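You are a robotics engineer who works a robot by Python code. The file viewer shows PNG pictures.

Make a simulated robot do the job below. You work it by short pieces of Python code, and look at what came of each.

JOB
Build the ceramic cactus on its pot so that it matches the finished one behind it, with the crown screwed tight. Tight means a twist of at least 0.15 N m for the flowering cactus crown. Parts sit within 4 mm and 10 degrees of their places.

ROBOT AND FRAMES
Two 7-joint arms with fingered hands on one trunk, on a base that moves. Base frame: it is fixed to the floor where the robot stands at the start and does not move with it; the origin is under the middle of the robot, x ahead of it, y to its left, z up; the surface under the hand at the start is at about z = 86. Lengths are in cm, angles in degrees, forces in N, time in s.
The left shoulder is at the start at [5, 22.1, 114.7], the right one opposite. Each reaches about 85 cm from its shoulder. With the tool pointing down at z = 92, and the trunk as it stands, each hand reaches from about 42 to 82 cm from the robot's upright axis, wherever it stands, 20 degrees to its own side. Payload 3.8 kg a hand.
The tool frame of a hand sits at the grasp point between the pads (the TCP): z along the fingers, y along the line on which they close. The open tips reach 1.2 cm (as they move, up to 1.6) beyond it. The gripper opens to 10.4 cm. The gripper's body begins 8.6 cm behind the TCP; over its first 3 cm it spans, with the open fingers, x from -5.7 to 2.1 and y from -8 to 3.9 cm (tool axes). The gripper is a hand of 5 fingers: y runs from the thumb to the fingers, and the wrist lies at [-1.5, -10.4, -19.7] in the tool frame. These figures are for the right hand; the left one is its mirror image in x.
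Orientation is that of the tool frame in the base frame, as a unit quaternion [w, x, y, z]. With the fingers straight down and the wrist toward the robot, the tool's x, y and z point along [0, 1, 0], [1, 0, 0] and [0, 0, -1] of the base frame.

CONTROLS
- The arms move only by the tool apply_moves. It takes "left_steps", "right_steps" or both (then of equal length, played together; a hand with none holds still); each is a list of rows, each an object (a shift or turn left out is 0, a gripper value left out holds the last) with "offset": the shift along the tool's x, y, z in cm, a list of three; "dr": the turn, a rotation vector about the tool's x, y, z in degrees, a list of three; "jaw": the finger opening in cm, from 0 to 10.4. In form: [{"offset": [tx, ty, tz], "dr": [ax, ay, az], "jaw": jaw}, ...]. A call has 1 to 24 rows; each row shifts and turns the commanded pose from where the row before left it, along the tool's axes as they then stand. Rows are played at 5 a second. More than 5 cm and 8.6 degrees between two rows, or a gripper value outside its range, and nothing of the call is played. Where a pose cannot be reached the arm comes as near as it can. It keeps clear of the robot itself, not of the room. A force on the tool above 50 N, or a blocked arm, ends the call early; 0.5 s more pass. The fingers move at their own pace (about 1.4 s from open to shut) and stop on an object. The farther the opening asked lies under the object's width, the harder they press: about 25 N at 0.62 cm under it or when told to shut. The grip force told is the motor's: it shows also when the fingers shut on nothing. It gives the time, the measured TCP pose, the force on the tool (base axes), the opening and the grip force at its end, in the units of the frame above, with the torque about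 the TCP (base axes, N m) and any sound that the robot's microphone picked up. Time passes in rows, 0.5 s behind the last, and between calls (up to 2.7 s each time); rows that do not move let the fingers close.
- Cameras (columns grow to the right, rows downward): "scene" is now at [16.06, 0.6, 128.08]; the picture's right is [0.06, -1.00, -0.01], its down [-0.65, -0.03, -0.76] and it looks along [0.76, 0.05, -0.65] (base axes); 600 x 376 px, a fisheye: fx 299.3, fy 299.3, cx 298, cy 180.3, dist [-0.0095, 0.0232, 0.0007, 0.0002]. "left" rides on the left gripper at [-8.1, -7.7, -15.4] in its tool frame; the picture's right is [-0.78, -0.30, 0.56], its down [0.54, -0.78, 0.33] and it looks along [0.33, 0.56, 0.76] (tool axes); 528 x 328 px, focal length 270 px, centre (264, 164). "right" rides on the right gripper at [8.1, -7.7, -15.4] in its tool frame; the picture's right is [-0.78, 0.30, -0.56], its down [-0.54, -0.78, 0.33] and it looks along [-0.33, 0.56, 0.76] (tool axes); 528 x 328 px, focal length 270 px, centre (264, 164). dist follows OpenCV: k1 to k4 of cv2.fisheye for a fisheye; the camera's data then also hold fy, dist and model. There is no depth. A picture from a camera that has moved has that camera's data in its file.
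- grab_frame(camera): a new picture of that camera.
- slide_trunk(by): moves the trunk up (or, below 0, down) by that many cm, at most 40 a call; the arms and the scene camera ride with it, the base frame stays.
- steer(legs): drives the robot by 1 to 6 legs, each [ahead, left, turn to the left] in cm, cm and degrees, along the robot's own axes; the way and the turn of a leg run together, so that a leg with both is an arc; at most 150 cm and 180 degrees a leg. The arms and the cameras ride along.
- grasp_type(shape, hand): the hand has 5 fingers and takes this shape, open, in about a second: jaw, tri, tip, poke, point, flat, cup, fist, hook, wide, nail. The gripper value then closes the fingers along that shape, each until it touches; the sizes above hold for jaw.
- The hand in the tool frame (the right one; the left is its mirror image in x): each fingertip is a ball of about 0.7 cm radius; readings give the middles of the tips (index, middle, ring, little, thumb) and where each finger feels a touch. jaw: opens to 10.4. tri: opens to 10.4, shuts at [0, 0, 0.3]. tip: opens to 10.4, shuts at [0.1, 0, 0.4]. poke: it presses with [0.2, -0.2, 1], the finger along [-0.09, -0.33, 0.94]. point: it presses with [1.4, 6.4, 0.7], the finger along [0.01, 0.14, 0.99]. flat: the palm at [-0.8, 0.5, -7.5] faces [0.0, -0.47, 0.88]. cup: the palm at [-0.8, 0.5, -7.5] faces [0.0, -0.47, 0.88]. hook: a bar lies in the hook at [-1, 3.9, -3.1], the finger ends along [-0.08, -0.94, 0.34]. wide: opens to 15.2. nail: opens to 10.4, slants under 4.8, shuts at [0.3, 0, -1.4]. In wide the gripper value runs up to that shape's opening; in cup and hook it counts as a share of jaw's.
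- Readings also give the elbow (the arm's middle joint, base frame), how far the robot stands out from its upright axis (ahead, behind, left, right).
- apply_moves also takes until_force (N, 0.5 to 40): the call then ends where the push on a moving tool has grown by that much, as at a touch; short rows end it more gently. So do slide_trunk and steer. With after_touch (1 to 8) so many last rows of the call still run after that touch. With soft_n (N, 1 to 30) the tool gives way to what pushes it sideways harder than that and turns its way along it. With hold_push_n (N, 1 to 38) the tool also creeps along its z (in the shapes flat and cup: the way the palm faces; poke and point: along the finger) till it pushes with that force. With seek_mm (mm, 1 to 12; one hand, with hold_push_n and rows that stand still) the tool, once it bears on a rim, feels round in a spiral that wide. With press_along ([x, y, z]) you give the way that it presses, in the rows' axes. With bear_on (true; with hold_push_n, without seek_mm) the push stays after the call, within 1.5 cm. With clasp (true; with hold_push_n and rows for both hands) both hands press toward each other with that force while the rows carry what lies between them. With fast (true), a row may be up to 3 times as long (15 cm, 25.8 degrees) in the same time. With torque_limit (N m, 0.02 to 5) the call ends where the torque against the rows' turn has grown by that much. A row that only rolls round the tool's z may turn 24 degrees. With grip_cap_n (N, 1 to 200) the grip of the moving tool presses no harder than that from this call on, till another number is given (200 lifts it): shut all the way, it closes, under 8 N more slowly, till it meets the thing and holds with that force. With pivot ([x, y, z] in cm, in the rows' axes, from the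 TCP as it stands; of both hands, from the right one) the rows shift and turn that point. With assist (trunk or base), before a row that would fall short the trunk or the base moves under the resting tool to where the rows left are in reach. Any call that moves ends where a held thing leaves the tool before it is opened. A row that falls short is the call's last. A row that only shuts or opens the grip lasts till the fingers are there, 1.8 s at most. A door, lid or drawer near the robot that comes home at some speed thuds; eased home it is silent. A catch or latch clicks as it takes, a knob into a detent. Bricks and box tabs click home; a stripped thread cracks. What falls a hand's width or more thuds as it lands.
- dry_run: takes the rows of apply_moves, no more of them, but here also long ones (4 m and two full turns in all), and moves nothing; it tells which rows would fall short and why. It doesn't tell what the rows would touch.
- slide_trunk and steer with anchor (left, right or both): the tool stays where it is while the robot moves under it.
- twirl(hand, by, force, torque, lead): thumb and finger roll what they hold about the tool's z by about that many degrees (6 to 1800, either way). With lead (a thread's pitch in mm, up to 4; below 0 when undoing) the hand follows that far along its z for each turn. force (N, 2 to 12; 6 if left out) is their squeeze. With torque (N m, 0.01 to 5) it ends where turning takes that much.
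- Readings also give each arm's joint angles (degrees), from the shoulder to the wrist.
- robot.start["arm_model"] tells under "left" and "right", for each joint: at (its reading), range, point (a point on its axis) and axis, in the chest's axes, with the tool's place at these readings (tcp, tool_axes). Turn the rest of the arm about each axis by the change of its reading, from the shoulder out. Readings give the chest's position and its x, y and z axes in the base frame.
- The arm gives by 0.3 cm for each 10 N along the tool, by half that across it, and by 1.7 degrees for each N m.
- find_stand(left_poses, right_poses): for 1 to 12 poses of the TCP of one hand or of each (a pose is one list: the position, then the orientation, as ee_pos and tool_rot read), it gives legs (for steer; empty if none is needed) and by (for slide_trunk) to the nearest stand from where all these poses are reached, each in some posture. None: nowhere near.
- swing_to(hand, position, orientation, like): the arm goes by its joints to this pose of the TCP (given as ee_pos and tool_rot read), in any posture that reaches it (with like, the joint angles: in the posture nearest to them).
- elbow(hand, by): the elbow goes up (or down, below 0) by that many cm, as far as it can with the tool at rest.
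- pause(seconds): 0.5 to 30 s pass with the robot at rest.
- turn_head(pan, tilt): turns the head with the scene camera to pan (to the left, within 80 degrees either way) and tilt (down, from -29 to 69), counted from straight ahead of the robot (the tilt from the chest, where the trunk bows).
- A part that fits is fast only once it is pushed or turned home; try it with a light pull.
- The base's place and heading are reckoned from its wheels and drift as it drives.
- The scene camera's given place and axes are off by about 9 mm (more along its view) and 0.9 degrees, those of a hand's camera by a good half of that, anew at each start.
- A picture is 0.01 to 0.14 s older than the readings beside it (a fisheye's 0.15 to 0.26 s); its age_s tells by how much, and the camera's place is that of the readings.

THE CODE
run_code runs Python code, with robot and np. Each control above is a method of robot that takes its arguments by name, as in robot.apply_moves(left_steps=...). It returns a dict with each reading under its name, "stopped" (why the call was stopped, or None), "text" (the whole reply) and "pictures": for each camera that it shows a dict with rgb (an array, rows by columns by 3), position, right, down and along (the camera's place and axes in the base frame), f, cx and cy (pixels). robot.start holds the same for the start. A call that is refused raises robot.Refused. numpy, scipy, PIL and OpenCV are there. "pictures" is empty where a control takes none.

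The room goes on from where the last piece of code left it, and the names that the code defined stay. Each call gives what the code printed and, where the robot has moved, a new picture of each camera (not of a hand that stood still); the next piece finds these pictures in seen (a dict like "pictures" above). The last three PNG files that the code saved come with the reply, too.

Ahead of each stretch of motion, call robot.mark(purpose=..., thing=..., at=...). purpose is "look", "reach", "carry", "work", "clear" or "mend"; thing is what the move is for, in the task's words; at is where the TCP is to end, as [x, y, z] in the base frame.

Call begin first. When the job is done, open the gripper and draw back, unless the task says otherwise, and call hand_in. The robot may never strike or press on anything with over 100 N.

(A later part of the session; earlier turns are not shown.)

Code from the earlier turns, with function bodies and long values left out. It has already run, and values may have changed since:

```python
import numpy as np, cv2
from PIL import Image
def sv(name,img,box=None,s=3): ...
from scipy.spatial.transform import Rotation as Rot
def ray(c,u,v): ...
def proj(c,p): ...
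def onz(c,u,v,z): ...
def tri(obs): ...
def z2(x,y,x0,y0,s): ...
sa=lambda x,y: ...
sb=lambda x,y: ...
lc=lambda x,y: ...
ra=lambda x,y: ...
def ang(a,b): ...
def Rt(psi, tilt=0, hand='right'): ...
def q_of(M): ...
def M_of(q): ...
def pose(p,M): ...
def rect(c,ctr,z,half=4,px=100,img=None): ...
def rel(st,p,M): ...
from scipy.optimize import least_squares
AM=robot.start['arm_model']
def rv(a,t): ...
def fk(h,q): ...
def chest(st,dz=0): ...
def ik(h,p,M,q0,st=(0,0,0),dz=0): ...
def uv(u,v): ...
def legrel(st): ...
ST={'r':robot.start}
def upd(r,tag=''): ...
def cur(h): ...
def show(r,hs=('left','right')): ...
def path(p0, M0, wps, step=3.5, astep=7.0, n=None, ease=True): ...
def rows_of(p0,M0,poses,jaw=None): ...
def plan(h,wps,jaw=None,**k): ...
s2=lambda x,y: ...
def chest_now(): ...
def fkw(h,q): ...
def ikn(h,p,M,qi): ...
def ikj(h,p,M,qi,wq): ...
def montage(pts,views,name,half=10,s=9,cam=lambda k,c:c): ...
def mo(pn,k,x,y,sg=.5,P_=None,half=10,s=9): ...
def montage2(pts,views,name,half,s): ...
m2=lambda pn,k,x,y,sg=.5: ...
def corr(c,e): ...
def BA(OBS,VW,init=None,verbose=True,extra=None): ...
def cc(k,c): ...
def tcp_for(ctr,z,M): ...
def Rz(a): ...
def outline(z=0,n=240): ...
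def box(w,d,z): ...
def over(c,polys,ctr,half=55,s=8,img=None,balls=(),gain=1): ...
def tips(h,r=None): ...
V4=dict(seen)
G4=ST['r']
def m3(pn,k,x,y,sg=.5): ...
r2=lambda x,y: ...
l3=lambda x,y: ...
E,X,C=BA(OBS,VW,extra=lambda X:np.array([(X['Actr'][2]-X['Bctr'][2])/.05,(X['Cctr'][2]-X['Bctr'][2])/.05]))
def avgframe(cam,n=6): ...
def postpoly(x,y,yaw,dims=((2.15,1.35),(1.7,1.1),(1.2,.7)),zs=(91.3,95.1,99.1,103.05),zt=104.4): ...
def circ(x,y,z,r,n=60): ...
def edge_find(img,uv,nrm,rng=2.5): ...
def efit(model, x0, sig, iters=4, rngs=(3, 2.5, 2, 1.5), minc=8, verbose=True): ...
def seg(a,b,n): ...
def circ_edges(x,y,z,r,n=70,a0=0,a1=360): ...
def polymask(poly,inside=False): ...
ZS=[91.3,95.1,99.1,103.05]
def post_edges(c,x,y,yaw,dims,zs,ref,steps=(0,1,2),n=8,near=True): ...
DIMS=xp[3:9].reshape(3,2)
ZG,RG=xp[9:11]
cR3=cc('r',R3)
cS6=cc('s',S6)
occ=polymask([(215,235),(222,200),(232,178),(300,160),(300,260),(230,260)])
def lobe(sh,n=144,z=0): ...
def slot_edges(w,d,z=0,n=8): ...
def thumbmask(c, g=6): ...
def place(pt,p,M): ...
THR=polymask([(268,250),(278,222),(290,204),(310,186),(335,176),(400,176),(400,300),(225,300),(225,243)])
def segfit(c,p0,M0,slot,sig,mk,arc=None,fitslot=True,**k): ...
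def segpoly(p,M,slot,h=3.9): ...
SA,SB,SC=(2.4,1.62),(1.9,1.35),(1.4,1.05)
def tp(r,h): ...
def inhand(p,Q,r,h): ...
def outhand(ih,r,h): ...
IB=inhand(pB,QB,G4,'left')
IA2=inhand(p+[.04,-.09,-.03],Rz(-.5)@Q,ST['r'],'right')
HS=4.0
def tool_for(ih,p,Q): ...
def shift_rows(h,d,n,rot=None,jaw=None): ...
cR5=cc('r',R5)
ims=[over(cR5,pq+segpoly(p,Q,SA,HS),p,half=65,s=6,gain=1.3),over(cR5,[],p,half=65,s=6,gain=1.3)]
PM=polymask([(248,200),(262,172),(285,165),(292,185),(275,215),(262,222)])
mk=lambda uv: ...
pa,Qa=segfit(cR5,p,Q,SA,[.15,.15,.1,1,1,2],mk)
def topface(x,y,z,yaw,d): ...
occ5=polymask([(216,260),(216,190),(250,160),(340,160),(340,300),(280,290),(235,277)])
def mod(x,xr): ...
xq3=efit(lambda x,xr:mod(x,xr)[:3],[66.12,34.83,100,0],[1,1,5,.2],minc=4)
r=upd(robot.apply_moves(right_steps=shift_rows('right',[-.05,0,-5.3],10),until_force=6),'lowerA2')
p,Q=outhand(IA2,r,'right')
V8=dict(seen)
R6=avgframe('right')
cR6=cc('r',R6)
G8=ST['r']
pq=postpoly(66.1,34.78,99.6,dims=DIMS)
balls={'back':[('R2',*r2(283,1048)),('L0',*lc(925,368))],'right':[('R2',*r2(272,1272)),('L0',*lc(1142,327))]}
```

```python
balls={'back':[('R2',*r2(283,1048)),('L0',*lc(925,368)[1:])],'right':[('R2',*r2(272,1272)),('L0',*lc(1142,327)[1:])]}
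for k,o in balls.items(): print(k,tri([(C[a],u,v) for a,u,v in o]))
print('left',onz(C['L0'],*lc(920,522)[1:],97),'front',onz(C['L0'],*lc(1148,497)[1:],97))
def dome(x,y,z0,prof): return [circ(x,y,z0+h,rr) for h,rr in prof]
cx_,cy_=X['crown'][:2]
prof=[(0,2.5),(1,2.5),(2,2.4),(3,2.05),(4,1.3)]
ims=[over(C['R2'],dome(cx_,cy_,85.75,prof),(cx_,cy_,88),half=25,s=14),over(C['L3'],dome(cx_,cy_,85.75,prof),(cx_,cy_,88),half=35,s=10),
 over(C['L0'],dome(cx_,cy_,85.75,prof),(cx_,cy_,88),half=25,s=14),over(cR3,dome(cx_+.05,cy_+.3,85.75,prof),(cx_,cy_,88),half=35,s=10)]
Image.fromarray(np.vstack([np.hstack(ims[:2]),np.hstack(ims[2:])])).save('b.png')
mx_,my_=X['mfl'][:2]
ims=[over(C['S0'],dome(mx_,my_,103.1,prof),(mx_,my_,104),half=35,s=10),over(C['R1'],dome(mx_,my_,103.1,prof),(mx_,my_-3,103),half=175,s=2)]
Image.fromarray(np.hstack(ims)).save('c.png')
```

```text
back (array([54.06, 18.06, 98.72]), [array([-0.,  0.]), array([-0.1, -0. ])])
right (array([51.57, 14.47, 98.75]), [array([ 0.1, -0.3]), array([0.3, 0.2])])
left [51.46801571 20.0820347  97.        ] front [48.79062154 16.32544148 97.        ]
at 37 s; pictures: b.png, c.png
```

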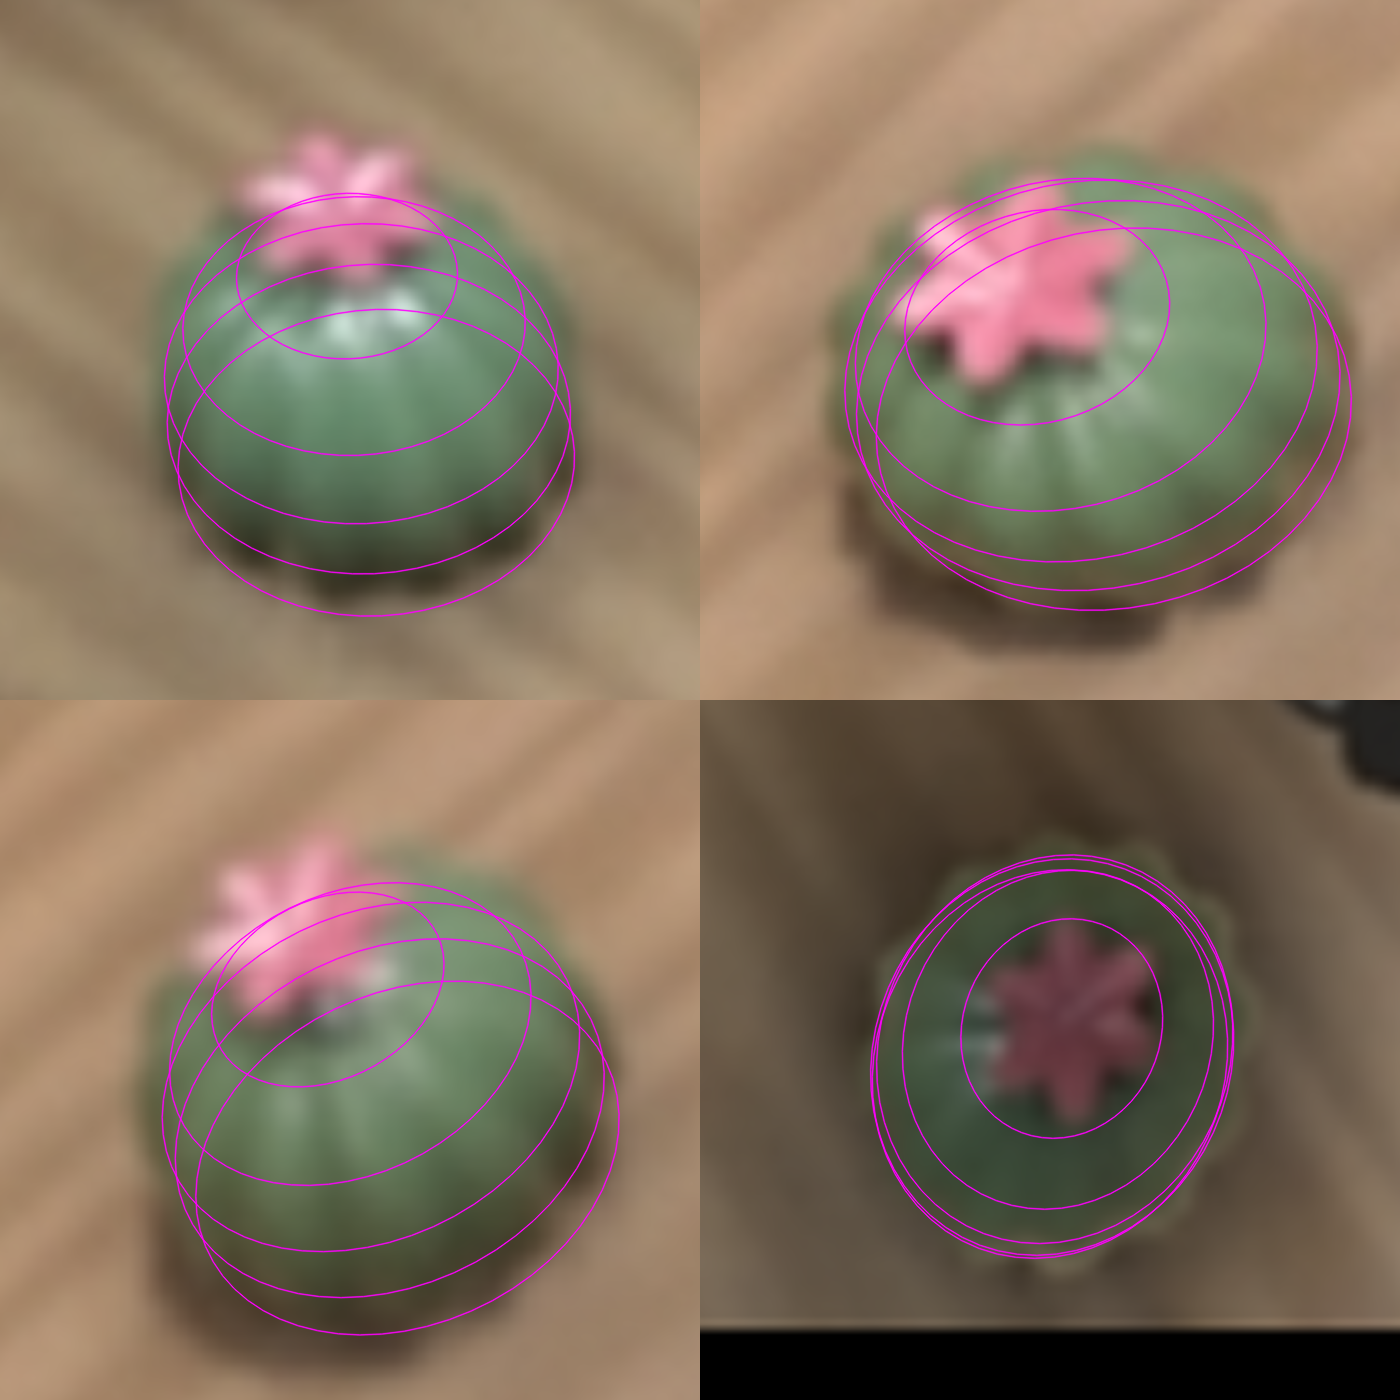

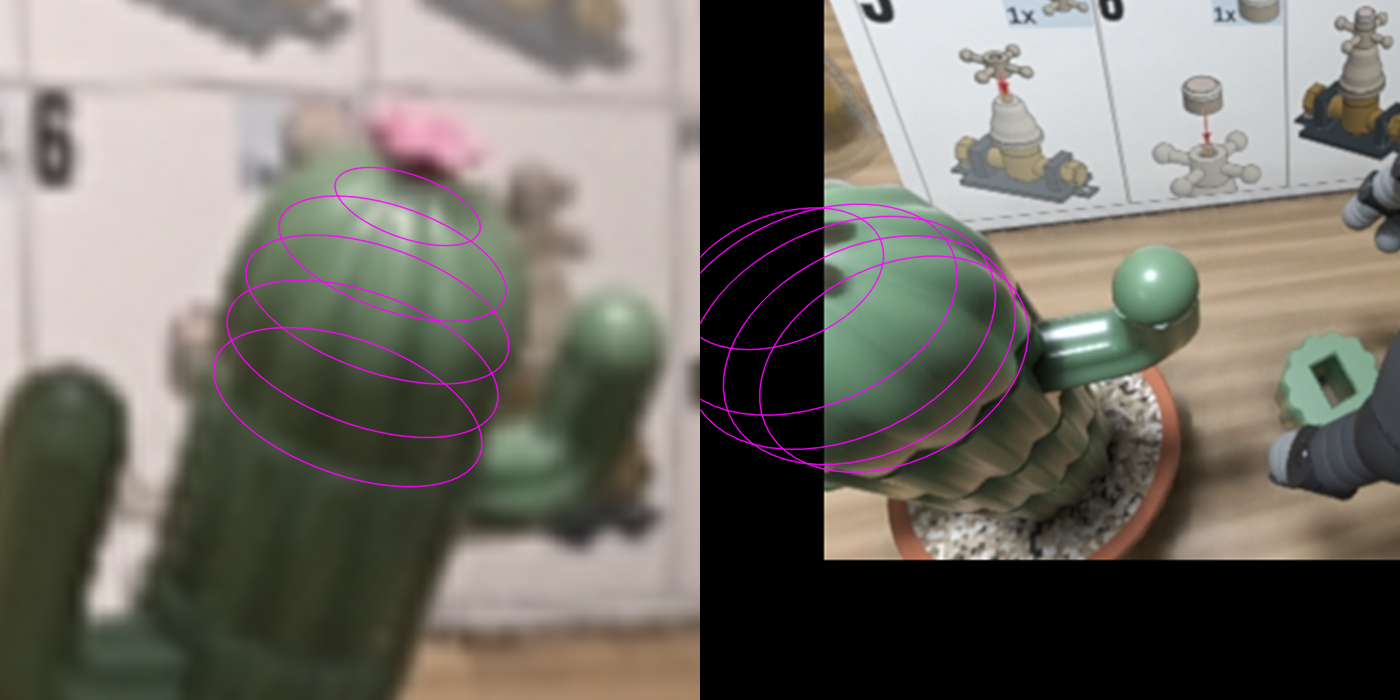

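```python
MD=Rt(46,22);DC=np.array([61.08,21.42]);gD=tcp_for(DC,87.75,MD)
p0,M0=cur('right')
w1=p0+[4.4,-3.2,5.0]
ps=path(p0,M0,[(p0+[1.5,-1.1,2.5],M0),(w1,M0),([67,25,99.5],MD),(gD+[0,0,8.5],MD)],step=2.8)
rr=[{'jaw':7.4}]+rows_of(p0,M0,ps,7.4)
d=robot.dry_run(right_steps=rr+rows_of(*ps[-1],[(gD,MD)]));print(len(rr),d['text'])
if 'every row is in reach' in d['text']:
    robot.mark(purpose='clear',thing='plain bottom segment',at=[float(x) for x in w1])
    r=upd(robot.apply_moves(right_steps=rr[:1]),'openA');show(r,('right',))
    robot.mark(purpose='reach',thing='flowering cactus crown',at=[float(x) for x in gD])
    r=upd(robot.apply_moves(right_steps=rr[1:]),'preD');show(r,('right',))
```

```text
11 every row is in reach
right fingertips at the last pose, as now bent (base frame): [[62.3, 23.8, 87.4], [63.4, 22.8, 86.8], [64.3, 17.8, 92.5], [65.1, 16.7, 92.5], [58.7, 19.0, 87.2]]
t 39.4 stopped None base [12.59, 11.07, 16.6] chest [13.59, 11.57, 115.37]
  right {'ee_pos': [66.03, 34.87, 93.88], 'tool_rot': [-0.186, 0.304, 0.932, 0.058], 'force': [-0.7, -1.1, -0.6], 'mean force': [-0.09, -0.03, -0.12], 'torque': [-0.03, 0.01, 0.05], 'width': 7.66, 'grasp_force': 0.0, 'shape': 'tri', 'fingertips': [[0.93, 4.38, 0.44], [-0.75, 4.39, 0.39], [-2.51, -0.72, -5.53], [-3.79, -0.8, -6.36], [0.04, -4.6, 0.34]], 'joint angles': [80.3, 20.0, -69.1, 75.4, -99.3, 58.4, -161.1], 'elbow': [52.01, -7.57, 107.32]}
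  ["right joints allow a turn about the tool's z of: [100.0, 0.0]", 'stops so far: 1']
t 41.8 stopped None base [12.59, 11.07, 16.6] chest [13.58, 11.57, 115.37]
  right {'ee_pos': [61.16, 21.46, 95.96], 'tool_rot': [-0.176, 0.367, 0.911, 0.073], 'force': [0.0, 0.2, 0.5], 'torque': [0.0, 0.0, 0.01], 'width': 7.66, 'grasp_force': 0.1, 'shape': 'tri', 'fingertips': [[0.93, 4.38, 0.44], [-0.75, 4.39, 0.39], [-2.51, -0.72, -5.53], [-3.75, -0.97, -6.1], [0.04, -4.6, 0.34]], 'joint angles': [75.0, 49.8, -65.5, 111.4, -102.8, 59.0, -144.3], 'elbow': [48.75, -22.3, 108.02]}
  ["right joints allow a turn about the tool's z of: [340.0, -10.0]", 'stops so far: 1']
at 42 s; pictures: scene, right
```

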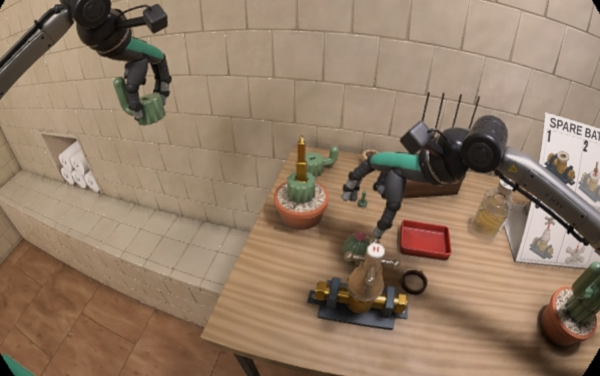

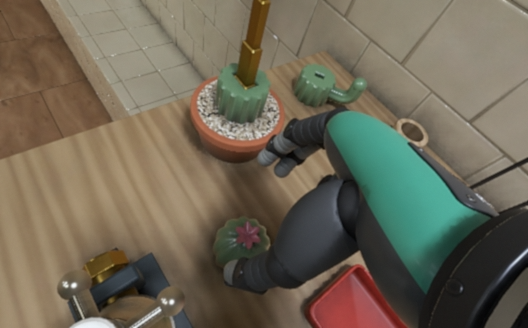

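```python
V9=dict(seen);G9=ST['r']
R7=avgframe('right');cR7=cc('r',R7)
def sd(a0,a1,b0,b1):
    t=np.linspace(0,1,25)[:,None];A=np.array(a0)+(np.array(a1)-a0)*t;B=np.array(b0)+(np.array(b1)-b0)*t
    return np.linalg.norm(A[:,None]-B[None],axis=-1).min()
OBST={'model':((57.9,-20.7,86),(57.9,-20.7,106.3),2.7),'mlong':((57,-15.2,97),(57,-15.2,103),1.05),'mshort':((59,-26.1,101),(59,-26.1,104.4),1),
 'tap':((51.15,17.75,86),(51.15,17.75,99.3),1.7),'tapx':((48.2,17.2,98.7),(54.1,18.3,98.7),.6),'tapy':((51.6,14.8,98.7),(50.6,20.7,98.7),.6),'salt':((77.1,-3.3,86),(77.1,-3.3,97.5),2.5)}
def caps(h,q):
    p,M,pts=fkw(h,q);s=1 if h=='right' else -1
    T=lambda v:p+M@np.array([s*v[0],v[1],v[2]])
    return {'upper':(pts[1],pts[3],5),'elbow':(pts[3],pts[3],6),'fore':(pts[3],pts[5],3.8),'wrist':(pts[5],T((-1.5,-6,-15.3)),4),
      'cam':(T((8.5,-8.3,-16.2)),T((8.5,-8.3,-16.2)),2.3),'brk':(T((0,-9,-18)),T((8.5,-8.3,-16.2)),1),'thumb':(T((0.3,-5.3,-4)),T((.3,-5,-10)),2),'palm':(T((-1.6,-4,-12)),T((-1.6,1,-10)),4)}
def clear(h,q,k=3,ob=None):
    o=[(round(sd(a[0],a[1],b[0],b[1])-a[2]-b[2],1),n,m) for n,a in caps(h,q).items() for m,b in (ob or OBST).items()]
    return [(float(a),b,c) for a,b,c in sorted(o)[:k]]
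qn=np.array(G9['right_joint angles']);print('now',clear('right',qn),fkw('right',qn)[2].round(1))
def ike(h,p,M,qi,ez):
    lo,hi=np.array(AM[h]['range']).T
    def f(q):
        a,b,pts=fkw(h,q);return np.r_[a-p,30*Rot.from_matrix(b@M.T).as_rotvec(),.2*(pts[3][2]-ez)]
    s=least_squares(f,np.clip(qi,lo+1,hi-1),bounds=(lo,hi),max_nfev=60);return s.x,np.linalg.norm(s.fun[:6])
for ps,tl in [(46,22),(35,22),(46,12)]:
    for ez in (103,110,115):
        M=Rt(ps,tl);q,e=ike('right',tcp_for(DC,87.75,M),M,qn,ez);print(ps,tl,ez,q.round(),round(e,2),fkw('right',q)[2][3].round(1),clear('right',q,4))
prof=[(0,2.45),(1.2,2.6),(2.4,2.6),(3.5,2.2),(5.35,1.1)]
Image.fromarray(np.hstack([over(cR7,dome(*DC,85.75,prof),(*DC,88),half=50,s=8,gain=1.4),over(cR7,[],(*DC,88),half=50,s=8,gain=1.4)])).save('a.png')
```

```text
now [(1.0, 'elbow', 'model'), (2.0, 'fore', 'model'), (2.0, 'upper', 'model')] [[ 21.7  -1.9 114.8]
 [ 23.7  -8.5 114.8]
 [ 30.6 -13.4 112.6]
 [ 48.5 -22.5 107.8]
 [ 54.2 -13.3 109.3]
 [ 60.2   7.7 113.6]
 [ 61.3  11.2 109.6]]
46 22 103 [  61.   48.  -62.  109. -111.   54. -148.] 0.0 [ 46.8 -22.2 103. ] [(1.7, 'fore', 'mlong'), (2.5, 'elbow', 'model'), (3.0, 'fore', 'model'), (3.4, 'cam', 'tap')]
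46 22 110 [  84.   51.  -89.  109. -104.   41. -143.] 0.0 [ 48.8 -22.8 110. ] [(1.3, 'elbow', 'model'), (1.8, 'fore', 'model'), (2.3, 'upper', 'model'), (2.6, 'fore', 'mlong')]
46 22 115 [ 101.   50. -109.  109.  -98.   31. -140.] 0.0 [ 49.7 -22.  115. ] [(3.3, 'elbow', 'model'), (3.4, 'cam', 'tap'), (3.6, 'thumb', 'tap'), (3.7, 'fore', 'model')]
35 22 103 [  61.   49.  -64.  114. -124.   55. -130.] 0.0 [ 46.5 -22.7 103. ] [(2.5, 'fore', 'mlong'), (2.7, 'thumb', 'tap'), (2.9, 'elbow', 'model'), (3.0, 'cam', 'tap')]
35 22 110 [  84.   52.  -90.  114. -119.   44. -120.] 0.0 [ 48.6 -23.2 110. ] [(1.6, 'elbow', 'model'), (2.2, 'fore', 'model'), (2.6, 'upper', 'model'), (2.7, 'thumb', 'tap')]
35 22 115 [ 101.   50. -109.  114. -118.   35. -113.] 0.0 [ 49.6 -22.3 115. ] [(2.7, 'thumb', 'tap'), (3.0, 'cam', 'tap'), (3.2, 'thumb', 'tapx'), (3.5, 'elbow', 'model')]
46 12 103 [  63.   45.  -64.  112. -123.   61. -144.] 0.0 [ 47.4 -21.  103. ] [(1.8, 'elbow', 'model'), (2.2, 'cam', 'tap'), (2.4, 'fore', 'mlong'), (2.7, 'thumb', 'tapx')]
46 12 110 [  85.   49.  -89.  112. -117.   49. -135.] 0.0 [ 49.5 -21.7 110. ] [(0.6, 'elbow', 'model'), (1.6, 'upper', 'model'), (2.1, 'fore', 'model'), (2.2, 'cam', 'tap')]
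46 12 115 [ 101.   47. -107.  112. -113.   40. -130.] 0.0 [ 50.3 -21.  115. ] [(2.2, 'cam', 'tap'), (2.7, 'thumb', 'tapx'), (2.9, 'elbow', 'model'), (3.0, 'thumb', 'tap')]
at 42 s; pictures: a.png
```

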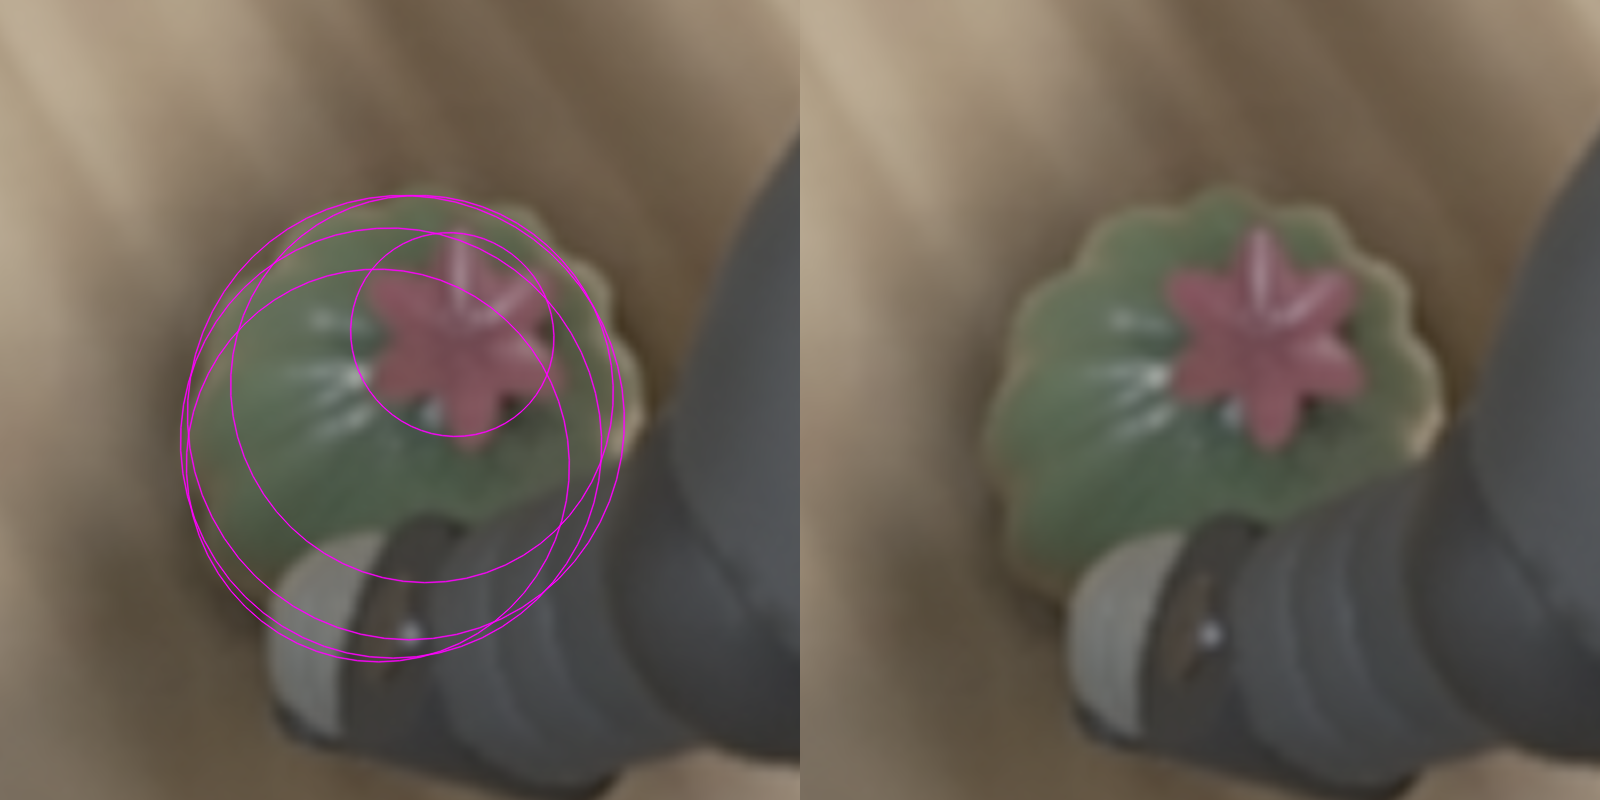

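```python
S9=avgframe('scene');cS9=cc('s',S9)
def armov(c,h,q,pts=None):
    pts=fkw(h,q)[2] if pts is None else pts
    return [pts[[1,2,3]],(pts[[4,5,6]],(0,255,255)),(np.array([pts[4],pts[4]+(pts[4]-pts[5])*.47]),(255,255,0))]
mod_=[np.array([OBST[k][0],OBST[k][1]],float) for k in('model','mlong')]+[circ(57.9,-20.7,91.3,5.3)]
def crop(c,polys,box_,s):
    t=cv2.resize(np.ascontiguousarray(c['rgb'][box_[1]:box_[3],box_[0]:box_[2]]).astype(np.uint8),None,fx=s,fy=s,interpolation=cv2.INTER_CUBIC)
    for pl in polys:
        col=(255,0,255)
        if isinstance(pl,tuple): pl,col=pl
        cv2.polylines(t,[(((proj(c,pl)-box_[:2]+.5)*s-.5)*16).astype(np.int32)],False,col,1,cv2.LINE_AA,4)
    return t
b_=np.array([440,100,600,370])
Image.fromarray(np.hstack([crop(cS6,mod_,b_,4),crop(cS9,mod_+armov(cS9,'right',qn),b_,4)])).save('a.png')
sav=ST['r'];ST['r']=G4;pl=armov(None,'left',G4['left_joint angles']);print(fkw('left',G4['left_joint angles'])[2].round(1));ST['r']=G8;pr=armov(None,'right',G8['right_joint angles']);print(fkw('right',G8['right_joint angles'])[2].round(1));ST['r']=sav
Image.fromarray(crop(cc('s',V4['scene']),pl,np.array([0,0,400,200]),4)).save('b.png')
Image.fromarray(crop(cc('s',V8['scene']),pr+mod_,np.array([300,70,600,370]),4)).save('c.png')
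```

```text
[[  5.3  15.2 114. ]
 [  5.3  22.1 114. ]
 [ 13.6  24.8 114. ]
 [ 34.   28.3 113.4]
 [ 38.   18.3 111.7]
 [ 40.3  -3.6 108.3]
 [ 43.5  -2.6 104. ]]
[[ 21.7  -1.9 114.9]
 [ 23.7  -8.5 114.9]
 [ 32.1  -9.2 112.4]
 [ 52.   -7.8 107.3]
 [ 58.7   0.8 108. ]
 [ 67.1  21.1 111.6]
 [ 67.7  24.8 107.5]]
at 42 s; pictures: a.png, b.png, c.png
```

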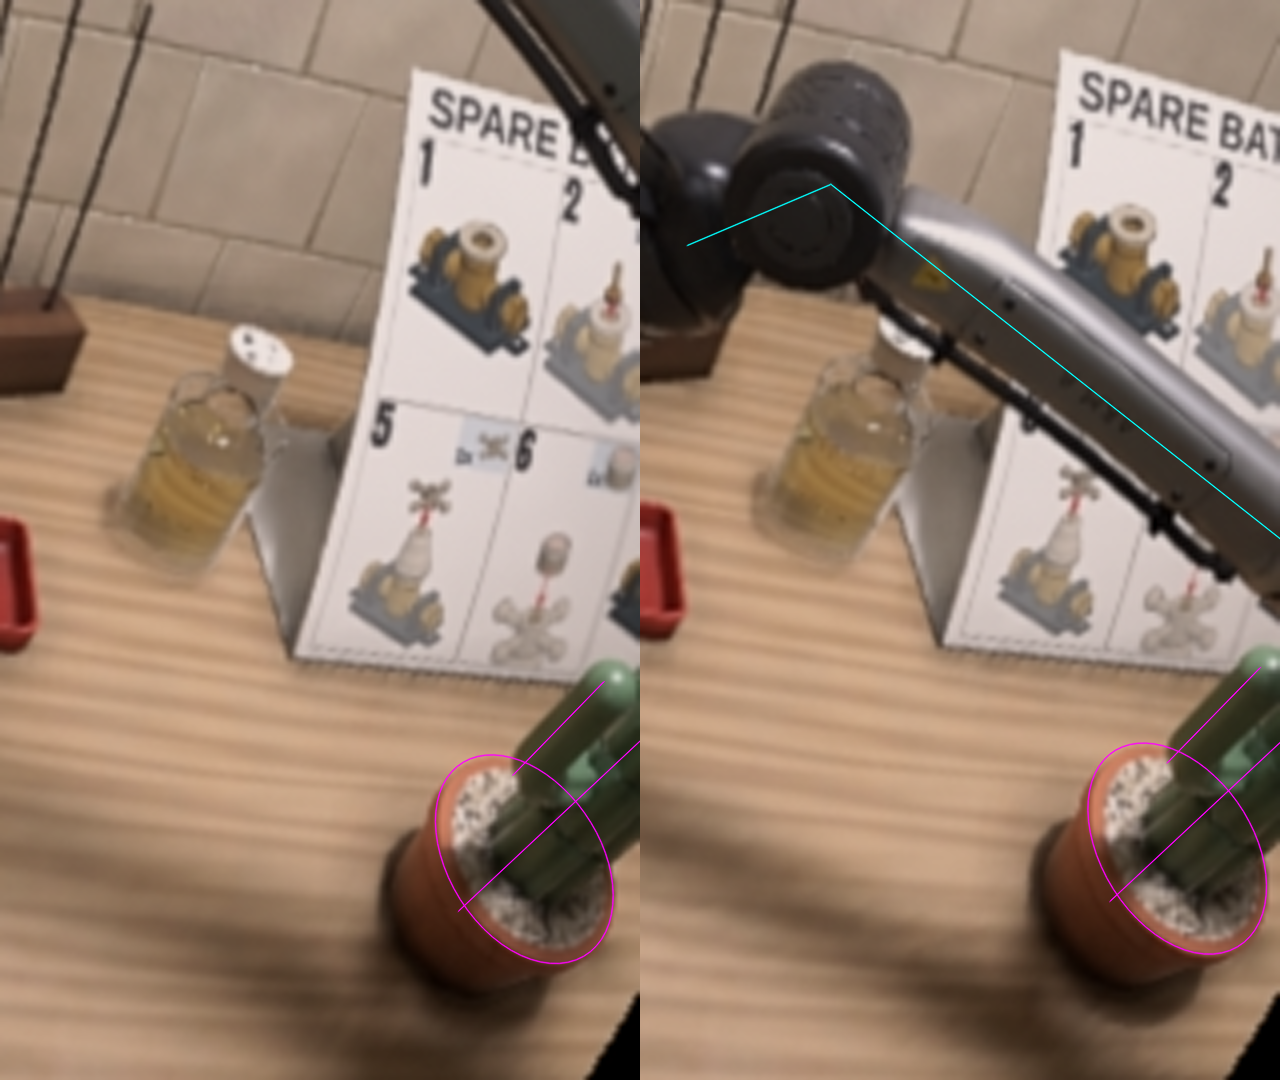

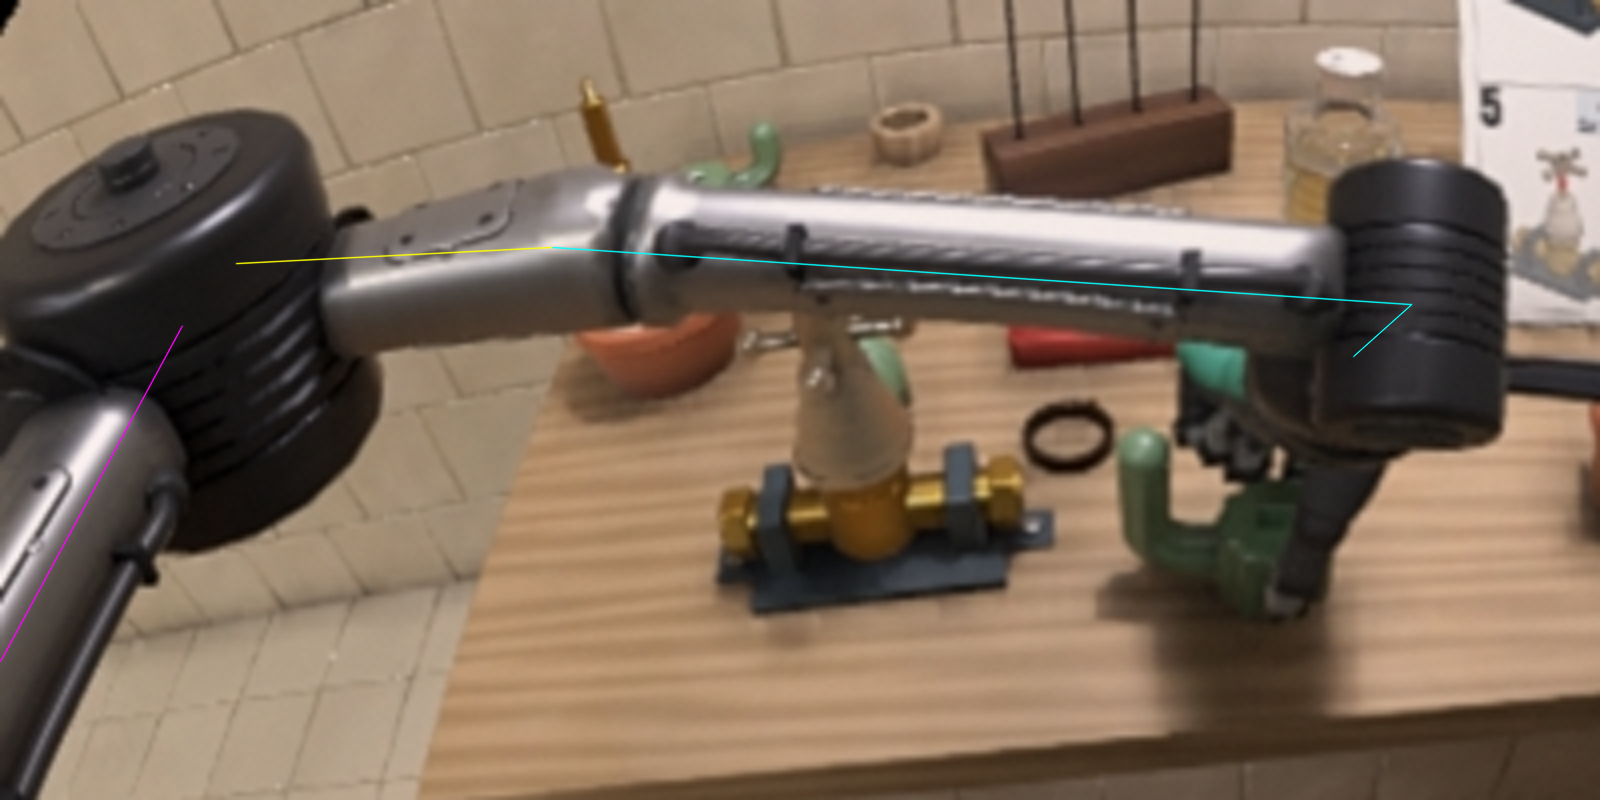

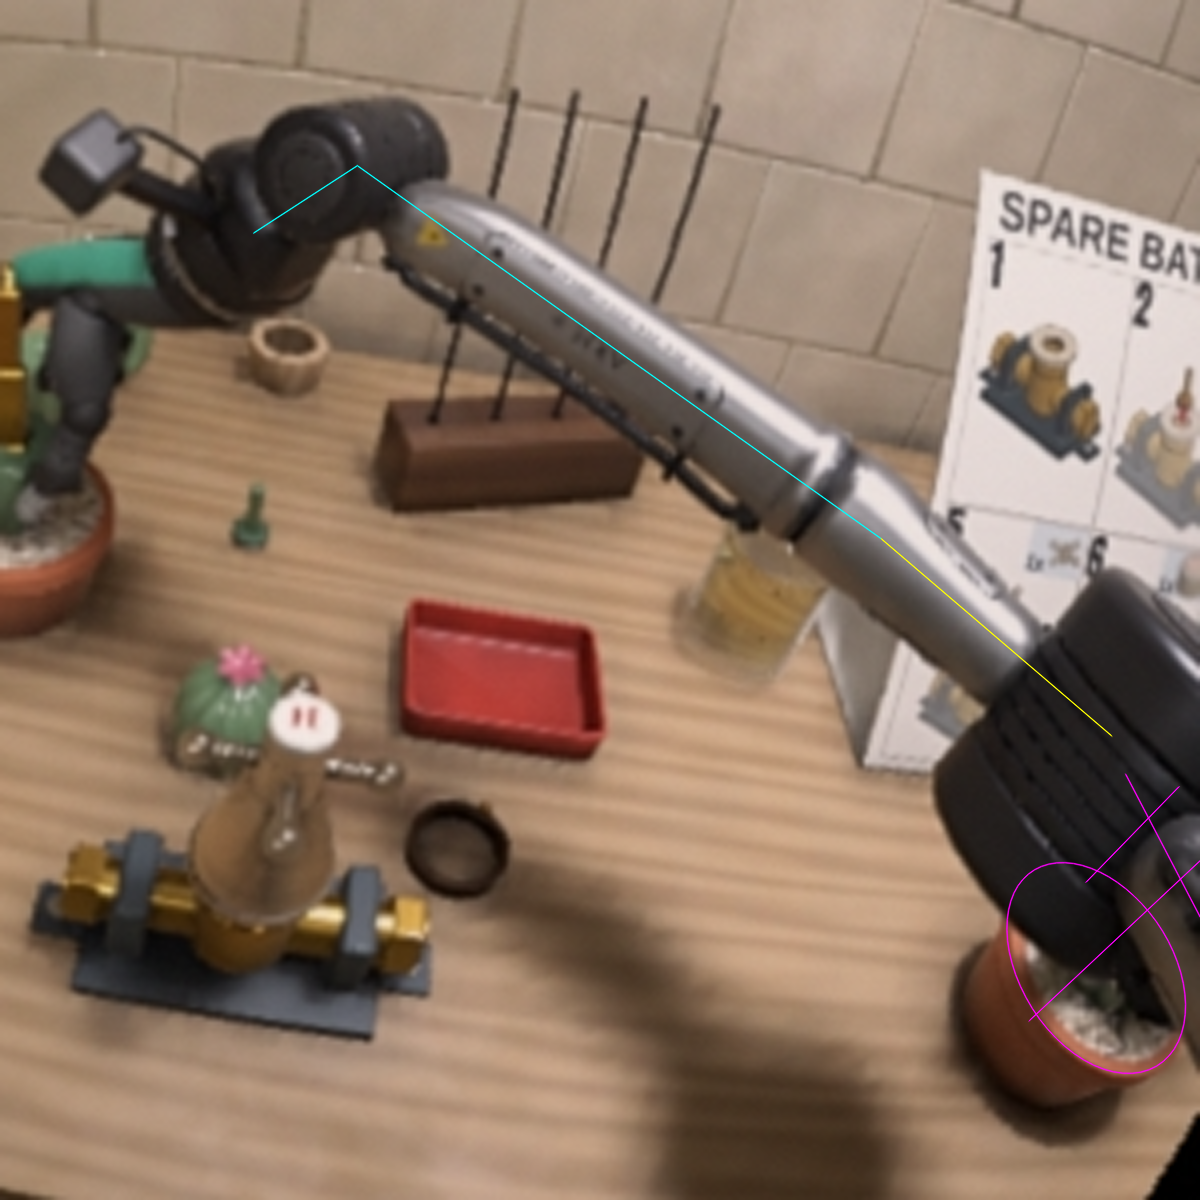

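```python
def caps(h,q):
    p,M,pts=fkw(h,q);s=1 if h=='right' else -1
    T=lambda v:p+M@np.array([s*v[0],v[1],v[2]])
    ax=np.cross(pts[3]-pts[1],pts[5]-pts[3]);ax/=np.linalg.norm(ax)
    return {'upper':(pts[1],pts[3],3.5),'elbow':(pts[3]-1.8*ax,pts[3]+1.8*ax,5.2),'fore0':(pts[3],pts[4],2.4),'fore':(pts[4],pts[5],2.9),'wrist':(pts[5],T((-1.5,-7,-16.3)),3.8),
      'cam':(T((8.5,-8.3,-16.2)),T((8.5,-8.3,-16.2)),2.3),'brk':(T((0,-9,-18)),T((8.5,-8.3,-16.2)),1),'thumb':(T((0.3,-5.3,-4)),T((.3,-5,-10)),2),'palm':(T((-1.6,-4,-12)),T((-1.6,1,-10)),4)}
for ez in (108,111,114,118):
    q,e=ike('right',*cur('right'),qn,ez);print(ez,q.round(),clear('right',q))
DC=np.array([61.17,21.33]);gD=tcp_for(DC,87.75,MD)
robot.mark(purpose='reach',thing='flowering cactus crown (elbow up, clear of the finished cactus)',at=[float(x) for x in gD])
r=upd(robot.elbow(hand='right',by=11),'elbow');show(r,('right',))
print(clear('right',r['right_joint angles']))
if r['right_elbow'][2]>116:
    rr=plan('right',[(gD+[0,0,4],MD),(gD,MD)],jaw=7.4,n=6)
    d=robot.dry_run(right_steps=rr);print(d['text'])
    if 'every row is in reach' in d['text']:
        r=upd(robot.apply_moves(right_steps=rr),'downD');show(r,('right',));print(clear('right',r['right_joint angles']))
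```

```text
108 [  76.   50.  -66.  111. -103.   59. -144.] [(1.7, 'elbow', 'model'), (2.0, 'thumb', 'tapx'), (2.4, 'fore0', 'model')]
111 [  85.   52.  -77.  111.  -99.   53. -143.] [(1.9, 'elbow', 'model'), (2.0, 'thumb', 'tapx'), (3.2, 'fore0', 'model')]
114 [  95.   53.  -89.  111.  -95.   47. -142.] [(2.0, 'thumb', 'tapx'), (3.0, 'elbow', 'model'), (3.6, 'thumb', 'tap')]
118 [ 109.   52. -105.  111.  -89.   40. -142.] [(2.0, 'thumb', 'tapx'), (3.6, 'thumb', 'tap'), (4.5, 'thumb', 'tapy')]
t 43.4 stopped None base [12.6, 11.08, 16.6] chest [13.65, 11.64, 115.28]
  right {'ee_pos': [61.24, 21.4, 95.95], 'tool_rot': [-0.177, 0.368, 0.91, 0.072], 'force': [0.3, -0.2, 0.2], 'torque': [0.01, 0.02, 0.03], 'width': 7.66, 'grasp_force': 0.1, 'shape': 'tri', 'fingertips': [[0.93, 4.38, 0.44], [-0.75, 4.39, 0.39], [-2.51, -0.72, -5.53], [-3.75, -0.97, -6.1], [0.04, -4.6, 0.34]], 'joint angles': [112.5, 51.0, -108.2, 111.3, -86.9, 38.2, -142.0], 'elbow': [49.08, -22.85, 119.09]}
  ['stops so far: 1']
[(2.1, 'thumb', 'tapx'), (3.7, 'thumb', 'tap'), (4.6, 'thumb', 'tapy')]
every row is in reach
right fingertips at the last pose, as now bent (base frame): [[63.5, 25.1, 87.7], [64.7, 24.0, 87.0], [63.9, 17.6, 92.0], [64.7, 16.6, 92.0], [57.9, 18.0, 87.5]]
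t 44.8 stopped None base [12.59, 11.07, 16.6] chest [13.66, 11.65, 115.27]
  right {'ee_pos': [61.18, 21.17, 87.83], 'tool_rot': [-0.176, 0.367, 0.911, 0.071], 'force': [-0.9, -0.5, 0.4], 'torque': [-0.03, 0.01, 0.0], 'width': 7.66, 'grasp_force': 0.1, 'shape': 'tri', 'fingertips': [[0.93, 4.38, 0.44], [-0.75, 4.39, 0.39], [-2.51, -0.72, -5.53], [-3.75, -0.97, -6.1], [0.04, -4.6, 0.34]], 'joint angles': [103.6, 49.4, -111.8, 108.9, -97.0, 30.1, -139.6], 'elbow': [49.74, -22.14, 115.67]}
  ["right joints allow a turn about the tool's z of: [350.0, 0.0]", 'stops so far: 1']
[(3.4, 'cam', 'tap'), (3.5, 'elbow', 'model'), (3.7, 'thumb', 'tap')]
at 45 s; pictures: scene, right
```

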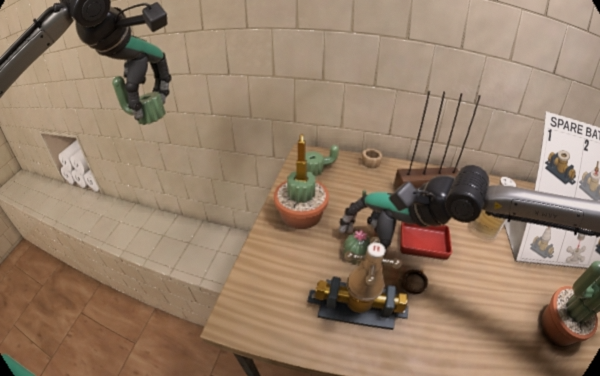

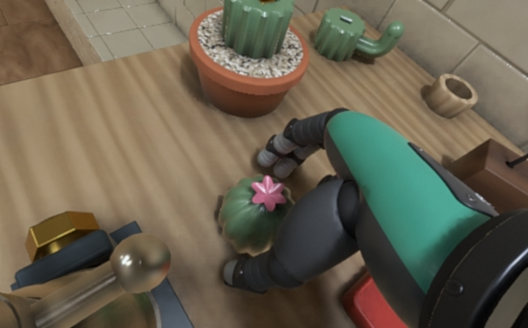

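```python
R8=avgframe('right');G10=ST['r']
r=upd(robot.apply_moves(right_steps=[{'jaw':0}],grip_cap_n=18),'closeD');show(r,('right',))
R9=avgframe('right');G11=r
cR8,cR9=cc('r',R8),cc('r',R9)
Image.fromarray(np.hstack([over(cR8,dome(*DC,85.75,prof),(*DC,88),half=66,s=6,gain=1.4,balls=tips('right',G10)),over(cR9,dome(*DC,85.75,prof),(*DC,88),half=66,s=6,gain=1.4,balls=tips('right'))])).save('a.png')
def flower(c,near,rad=28):
    im=c['rgb'].astype(float);u,v=near
    sc=(im[...,0]-im[...,1])/(im[...,0]+im[...,1]+10)+.5*(im[...,2]-im[...,1])/(im[...,2]+im[...,1]+10)*2
    yy,xx=np.mgrid[:im.shape[0],:im.shape[1]]
    w=np.clip((sc-.10)/.08,0,1)*(np.hypot(xx-u,yy-v)<rad)*(im[...,2]>im[...,1]*.98)
    return np.array([(w*xx).sum(),(w*yy).sum()])/w.sum(),w.sum()
for c,nr in [(cR7,(248,236)),(cR8,(267,193)),(cR9,(267,193))]:
    f_,a_=flower(c,nr);print(f_,a_,onz(c,*f_,91.1))
print(tri([(c,*flower(c,nr)[0]) for c,nr in [(cR7,(248,236)),(cR8,(267,193)),(cR3,(210,297))]]))
```

```text
t 46.5 stopped None base [12.59, 11.08, 16.6] chest [13.65, 11.65, 115.27]
  right {'ee_pos': [61.16, 21.17, 87.85], 'tool_rot': [-0.176, 0.367, 0.911, 0.071], 'force': [-0.5, -0.7, 0.2], 'mean force': [0.37, -0.17, 0.09], 'torque': [0.01, 0.0, -0.02], 'width': 4.58, 'grasp_force': 17.5, 'shape': 'tri', 'fingertips': [[0.9, 2.69, 0.44], [-0.86, 2.68, 0.4], [-2.46, -0.75, -5.8], [-3.56, -0.84, -6.25], [0.04, -3.46, 0.3]], 'touch': [[0.59, 2.23, 0.33], [-0.76, 2.19, 0.36], None, None, [0.0, -2.99, 0.3]], 'joint angles': [103.6, 49.4, -111.9, 109.0, -97.2, 30.1, -139.4], 'elbow': [49.71, -21.93, 115.83]}
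  ["right joints allow a turn about the tool's z of: [350.0, 0.0]", 'stops so far: 1']
[247.73442649 234.69079518] 366.11106633949447 [61.18162292 21.3153747  91.1       ]
[268.33840653 192.89150712] 790.2647501316529 [60.85785372 21.25497591 91.1       ]
[268.74134154 191.78283581] 858.9984777601244 [60.89827684 21.31419493 91.1       ]
(array([61.18, 21.4 , 90.61]), [array([-1.4,  0.8]), array([ 1.7, -0.3]), array([ 0.1, -0.4])])
at 47 s; pictures: scene, right, a.png
```

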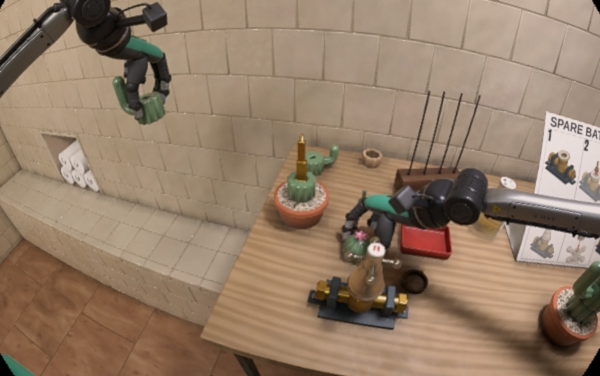

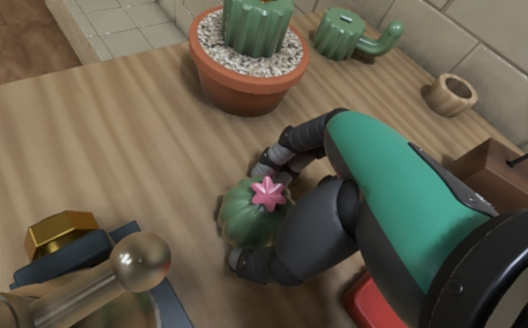

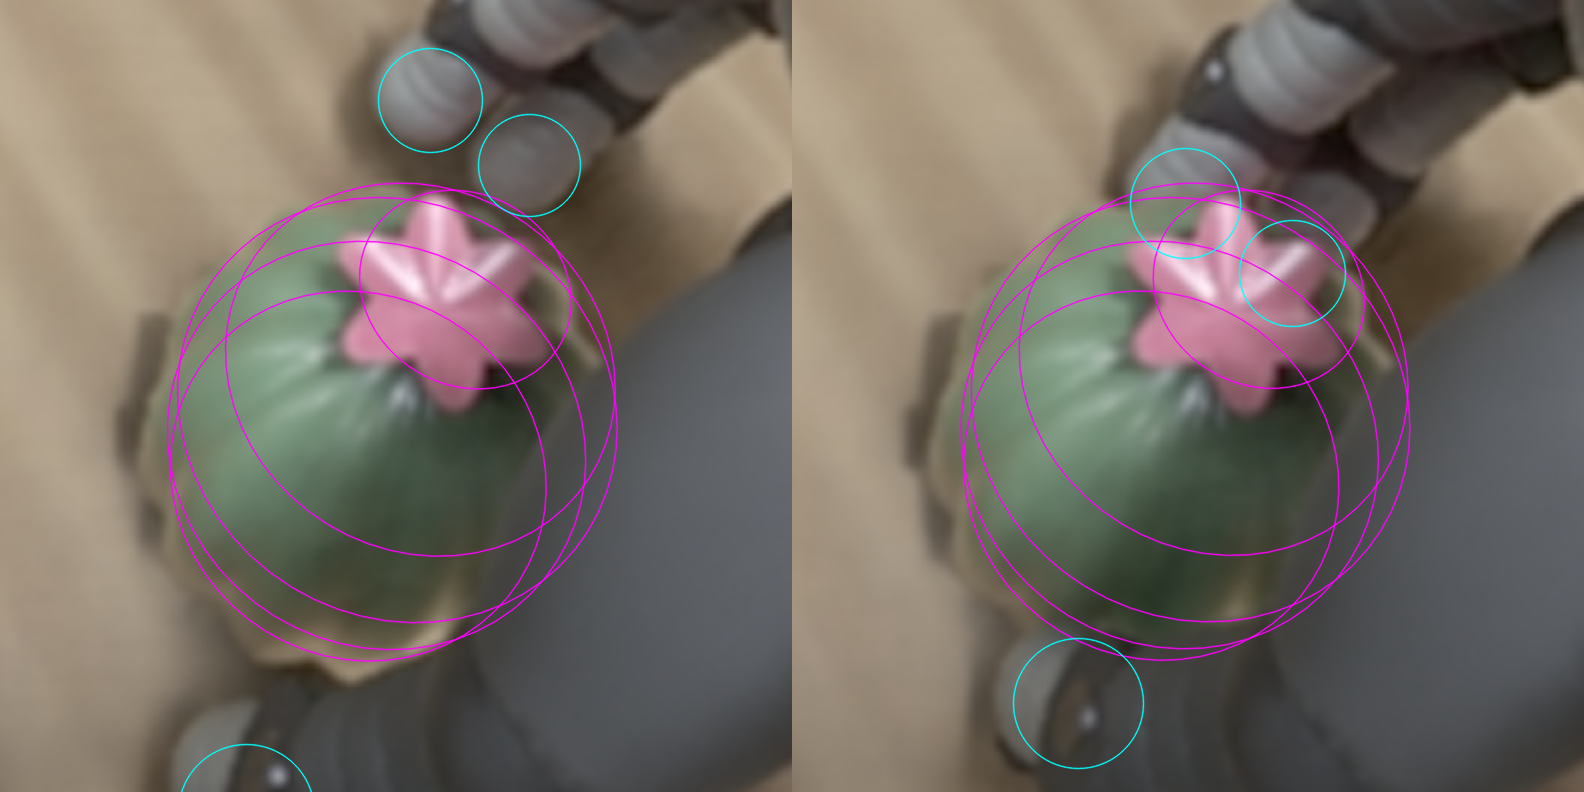

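```python
ID=inhand(np.array([60.9,21.31,85.75]),np.eye(3),G11,'right')
POST=np.array([66.1,34.8]);PY=99.7
ptB,MtB=tool_for(IB,[*POST,105.8+HS],Rz(PY));print(ptB,np.degrees(np.arctan2(MtB[1,1],MtB[0,1])))
pR,MR=cur('right');pL,ML=cur('left');n=13
rr=plan('right',[(pR+[0,0,7],MR),(pR+[.8,-1.5,14.5],MR),([63,9,106],Rt(38,22))],n=n)
rl=plan('left',[(ptB+[-2.5,8,1.8],MtB),(ptB,MtB)],n=n)
peB,_=tool_for(IB,[*POST,95.1+HS],Rz(PY))
d=robot.dry_run(left_steps=rl+rows_of(ptB,MtB,[(peB,MtB)]));print(d['text'])
d2=robot.dry_run(left_steps=rl,right_steps=rr);print(d2['text'])
q,e=ike('right',np.array([63,9,106.]),Rt(38,22),ST['r']['right_joint angles'],120);print(q.round(),clear('right',q))
if 'every row is in reach' in d['text'] and 'every row is in reach' in d2['text']:
    robot.mark(purpose='carry',thing='long-arm segment onto the post (crown lifted aside)',at=[float(x) for x in peB])
    r=upd(robot.apply_moves(left_steps=rl,right_steps=rr),'overB');show(r)
```

```text
[ 66.27663032  34.59995846 108.69135945] 12.301826556042268
every row is in reach
left fingertips at the last pose, as now bent (base frame): [[68.9, 34.4, 97.5], [68.6, 36.1, 97.7], [65.6, 35.9, 104.9], [65.2, 37.0, 105.6], [63.0, 34.0, 97.7]]
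every row is in reach
left fingertips at the last pose, as now bent (base frame): [[68.9, 34.3, 108.2], [68.6, 36.1, 108.4], [65.6, 35.9, 115.6], [65.2, 36.9, 116.3], [62.9, 33.9, 108.4]]
right fingertips at the last pose, as now bent (base frame): [[64.6, 11.5, 105.8], [65.6, 10.2, 105.2], [65.3, 5.1, 110.2], [66.0, 4.1, 110.4], [60.3, 7.0, 105.6]]
[ 130.   72. -110.  117.  -73.   53. -151.] [(11.5, 'fore', 'model'), (12.8, 'fore0', 'model'), (14.4, 'thumb', 'tapy')]
t 49.6 stopped None base [12.59, 11.07, 16.6] chest [13.62, 11.52, 115.69]
  left {'ee_pos': [66.25, 34.42, 108.72], 'tool_rot': [-0.062, 0.625, 0.776, 0.054], 'force': [0.3, 0.0, -1.9], 'torque': [-0.04, -0.01, 0.04], 'width': 4.1, 'grasp_force': 17.8, 'shape': 'tri', 'fingertips': [[-0.92, 2.48, 0.39], [0.82, 2.62, 0.46], [2.52, -0.41, -6.59], [3.71, -0.5, -7.13], [0.02, -3.41, 0.3]], 'touch': [[-0.64, 2.11, 0.33], [0.73, 2.23, 0.4], None, None, [0.05, -2.88, 0.26]], 'joint angles': [105.5, 28.4, -77.8, 92.1, 61.0, -92.0, 52.2], 'elbow': [33.23, 52.46, 119.04]}
  right {'ee_pos': [63.11, 9.06, 105.91], 'tool_rot': [-0.174, 0.429, 0.883, 0.084], 'force': [-0.6, 0.2, -0.1], 'torque': [0.02, -0.01, 0.04], 'width': 4.18, 'grasp_force': 17.8, 'shape': 'tri', 'fingertips': [[0.89, 2.51, 0.37], [-0.85, 2.58, 0.42], [-2.58, -0.47, -6.58], [-3.76, -0.56, -7.14], [0.04, -3.46, 0.3]], 'touch': [[0.84, 2.19, 0.31], [-0.81, 2.19, 0.45], None, None, [0.09, -2.96, 0.27]], 'joint angles': [121.1, 72.5, -101.0, 116.4, -75.4, 54.7, -151.0], 'elbow': [41.93, -31.04, 119.07]}
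  ["left joints allow a turn about the tool's z of: [110.0, -100.0]", "right joints allow a turn about the tool's z of: [340.0, -10.0]", 'stops so far: 1']
at 50 s; pictures: scene, right, left
```

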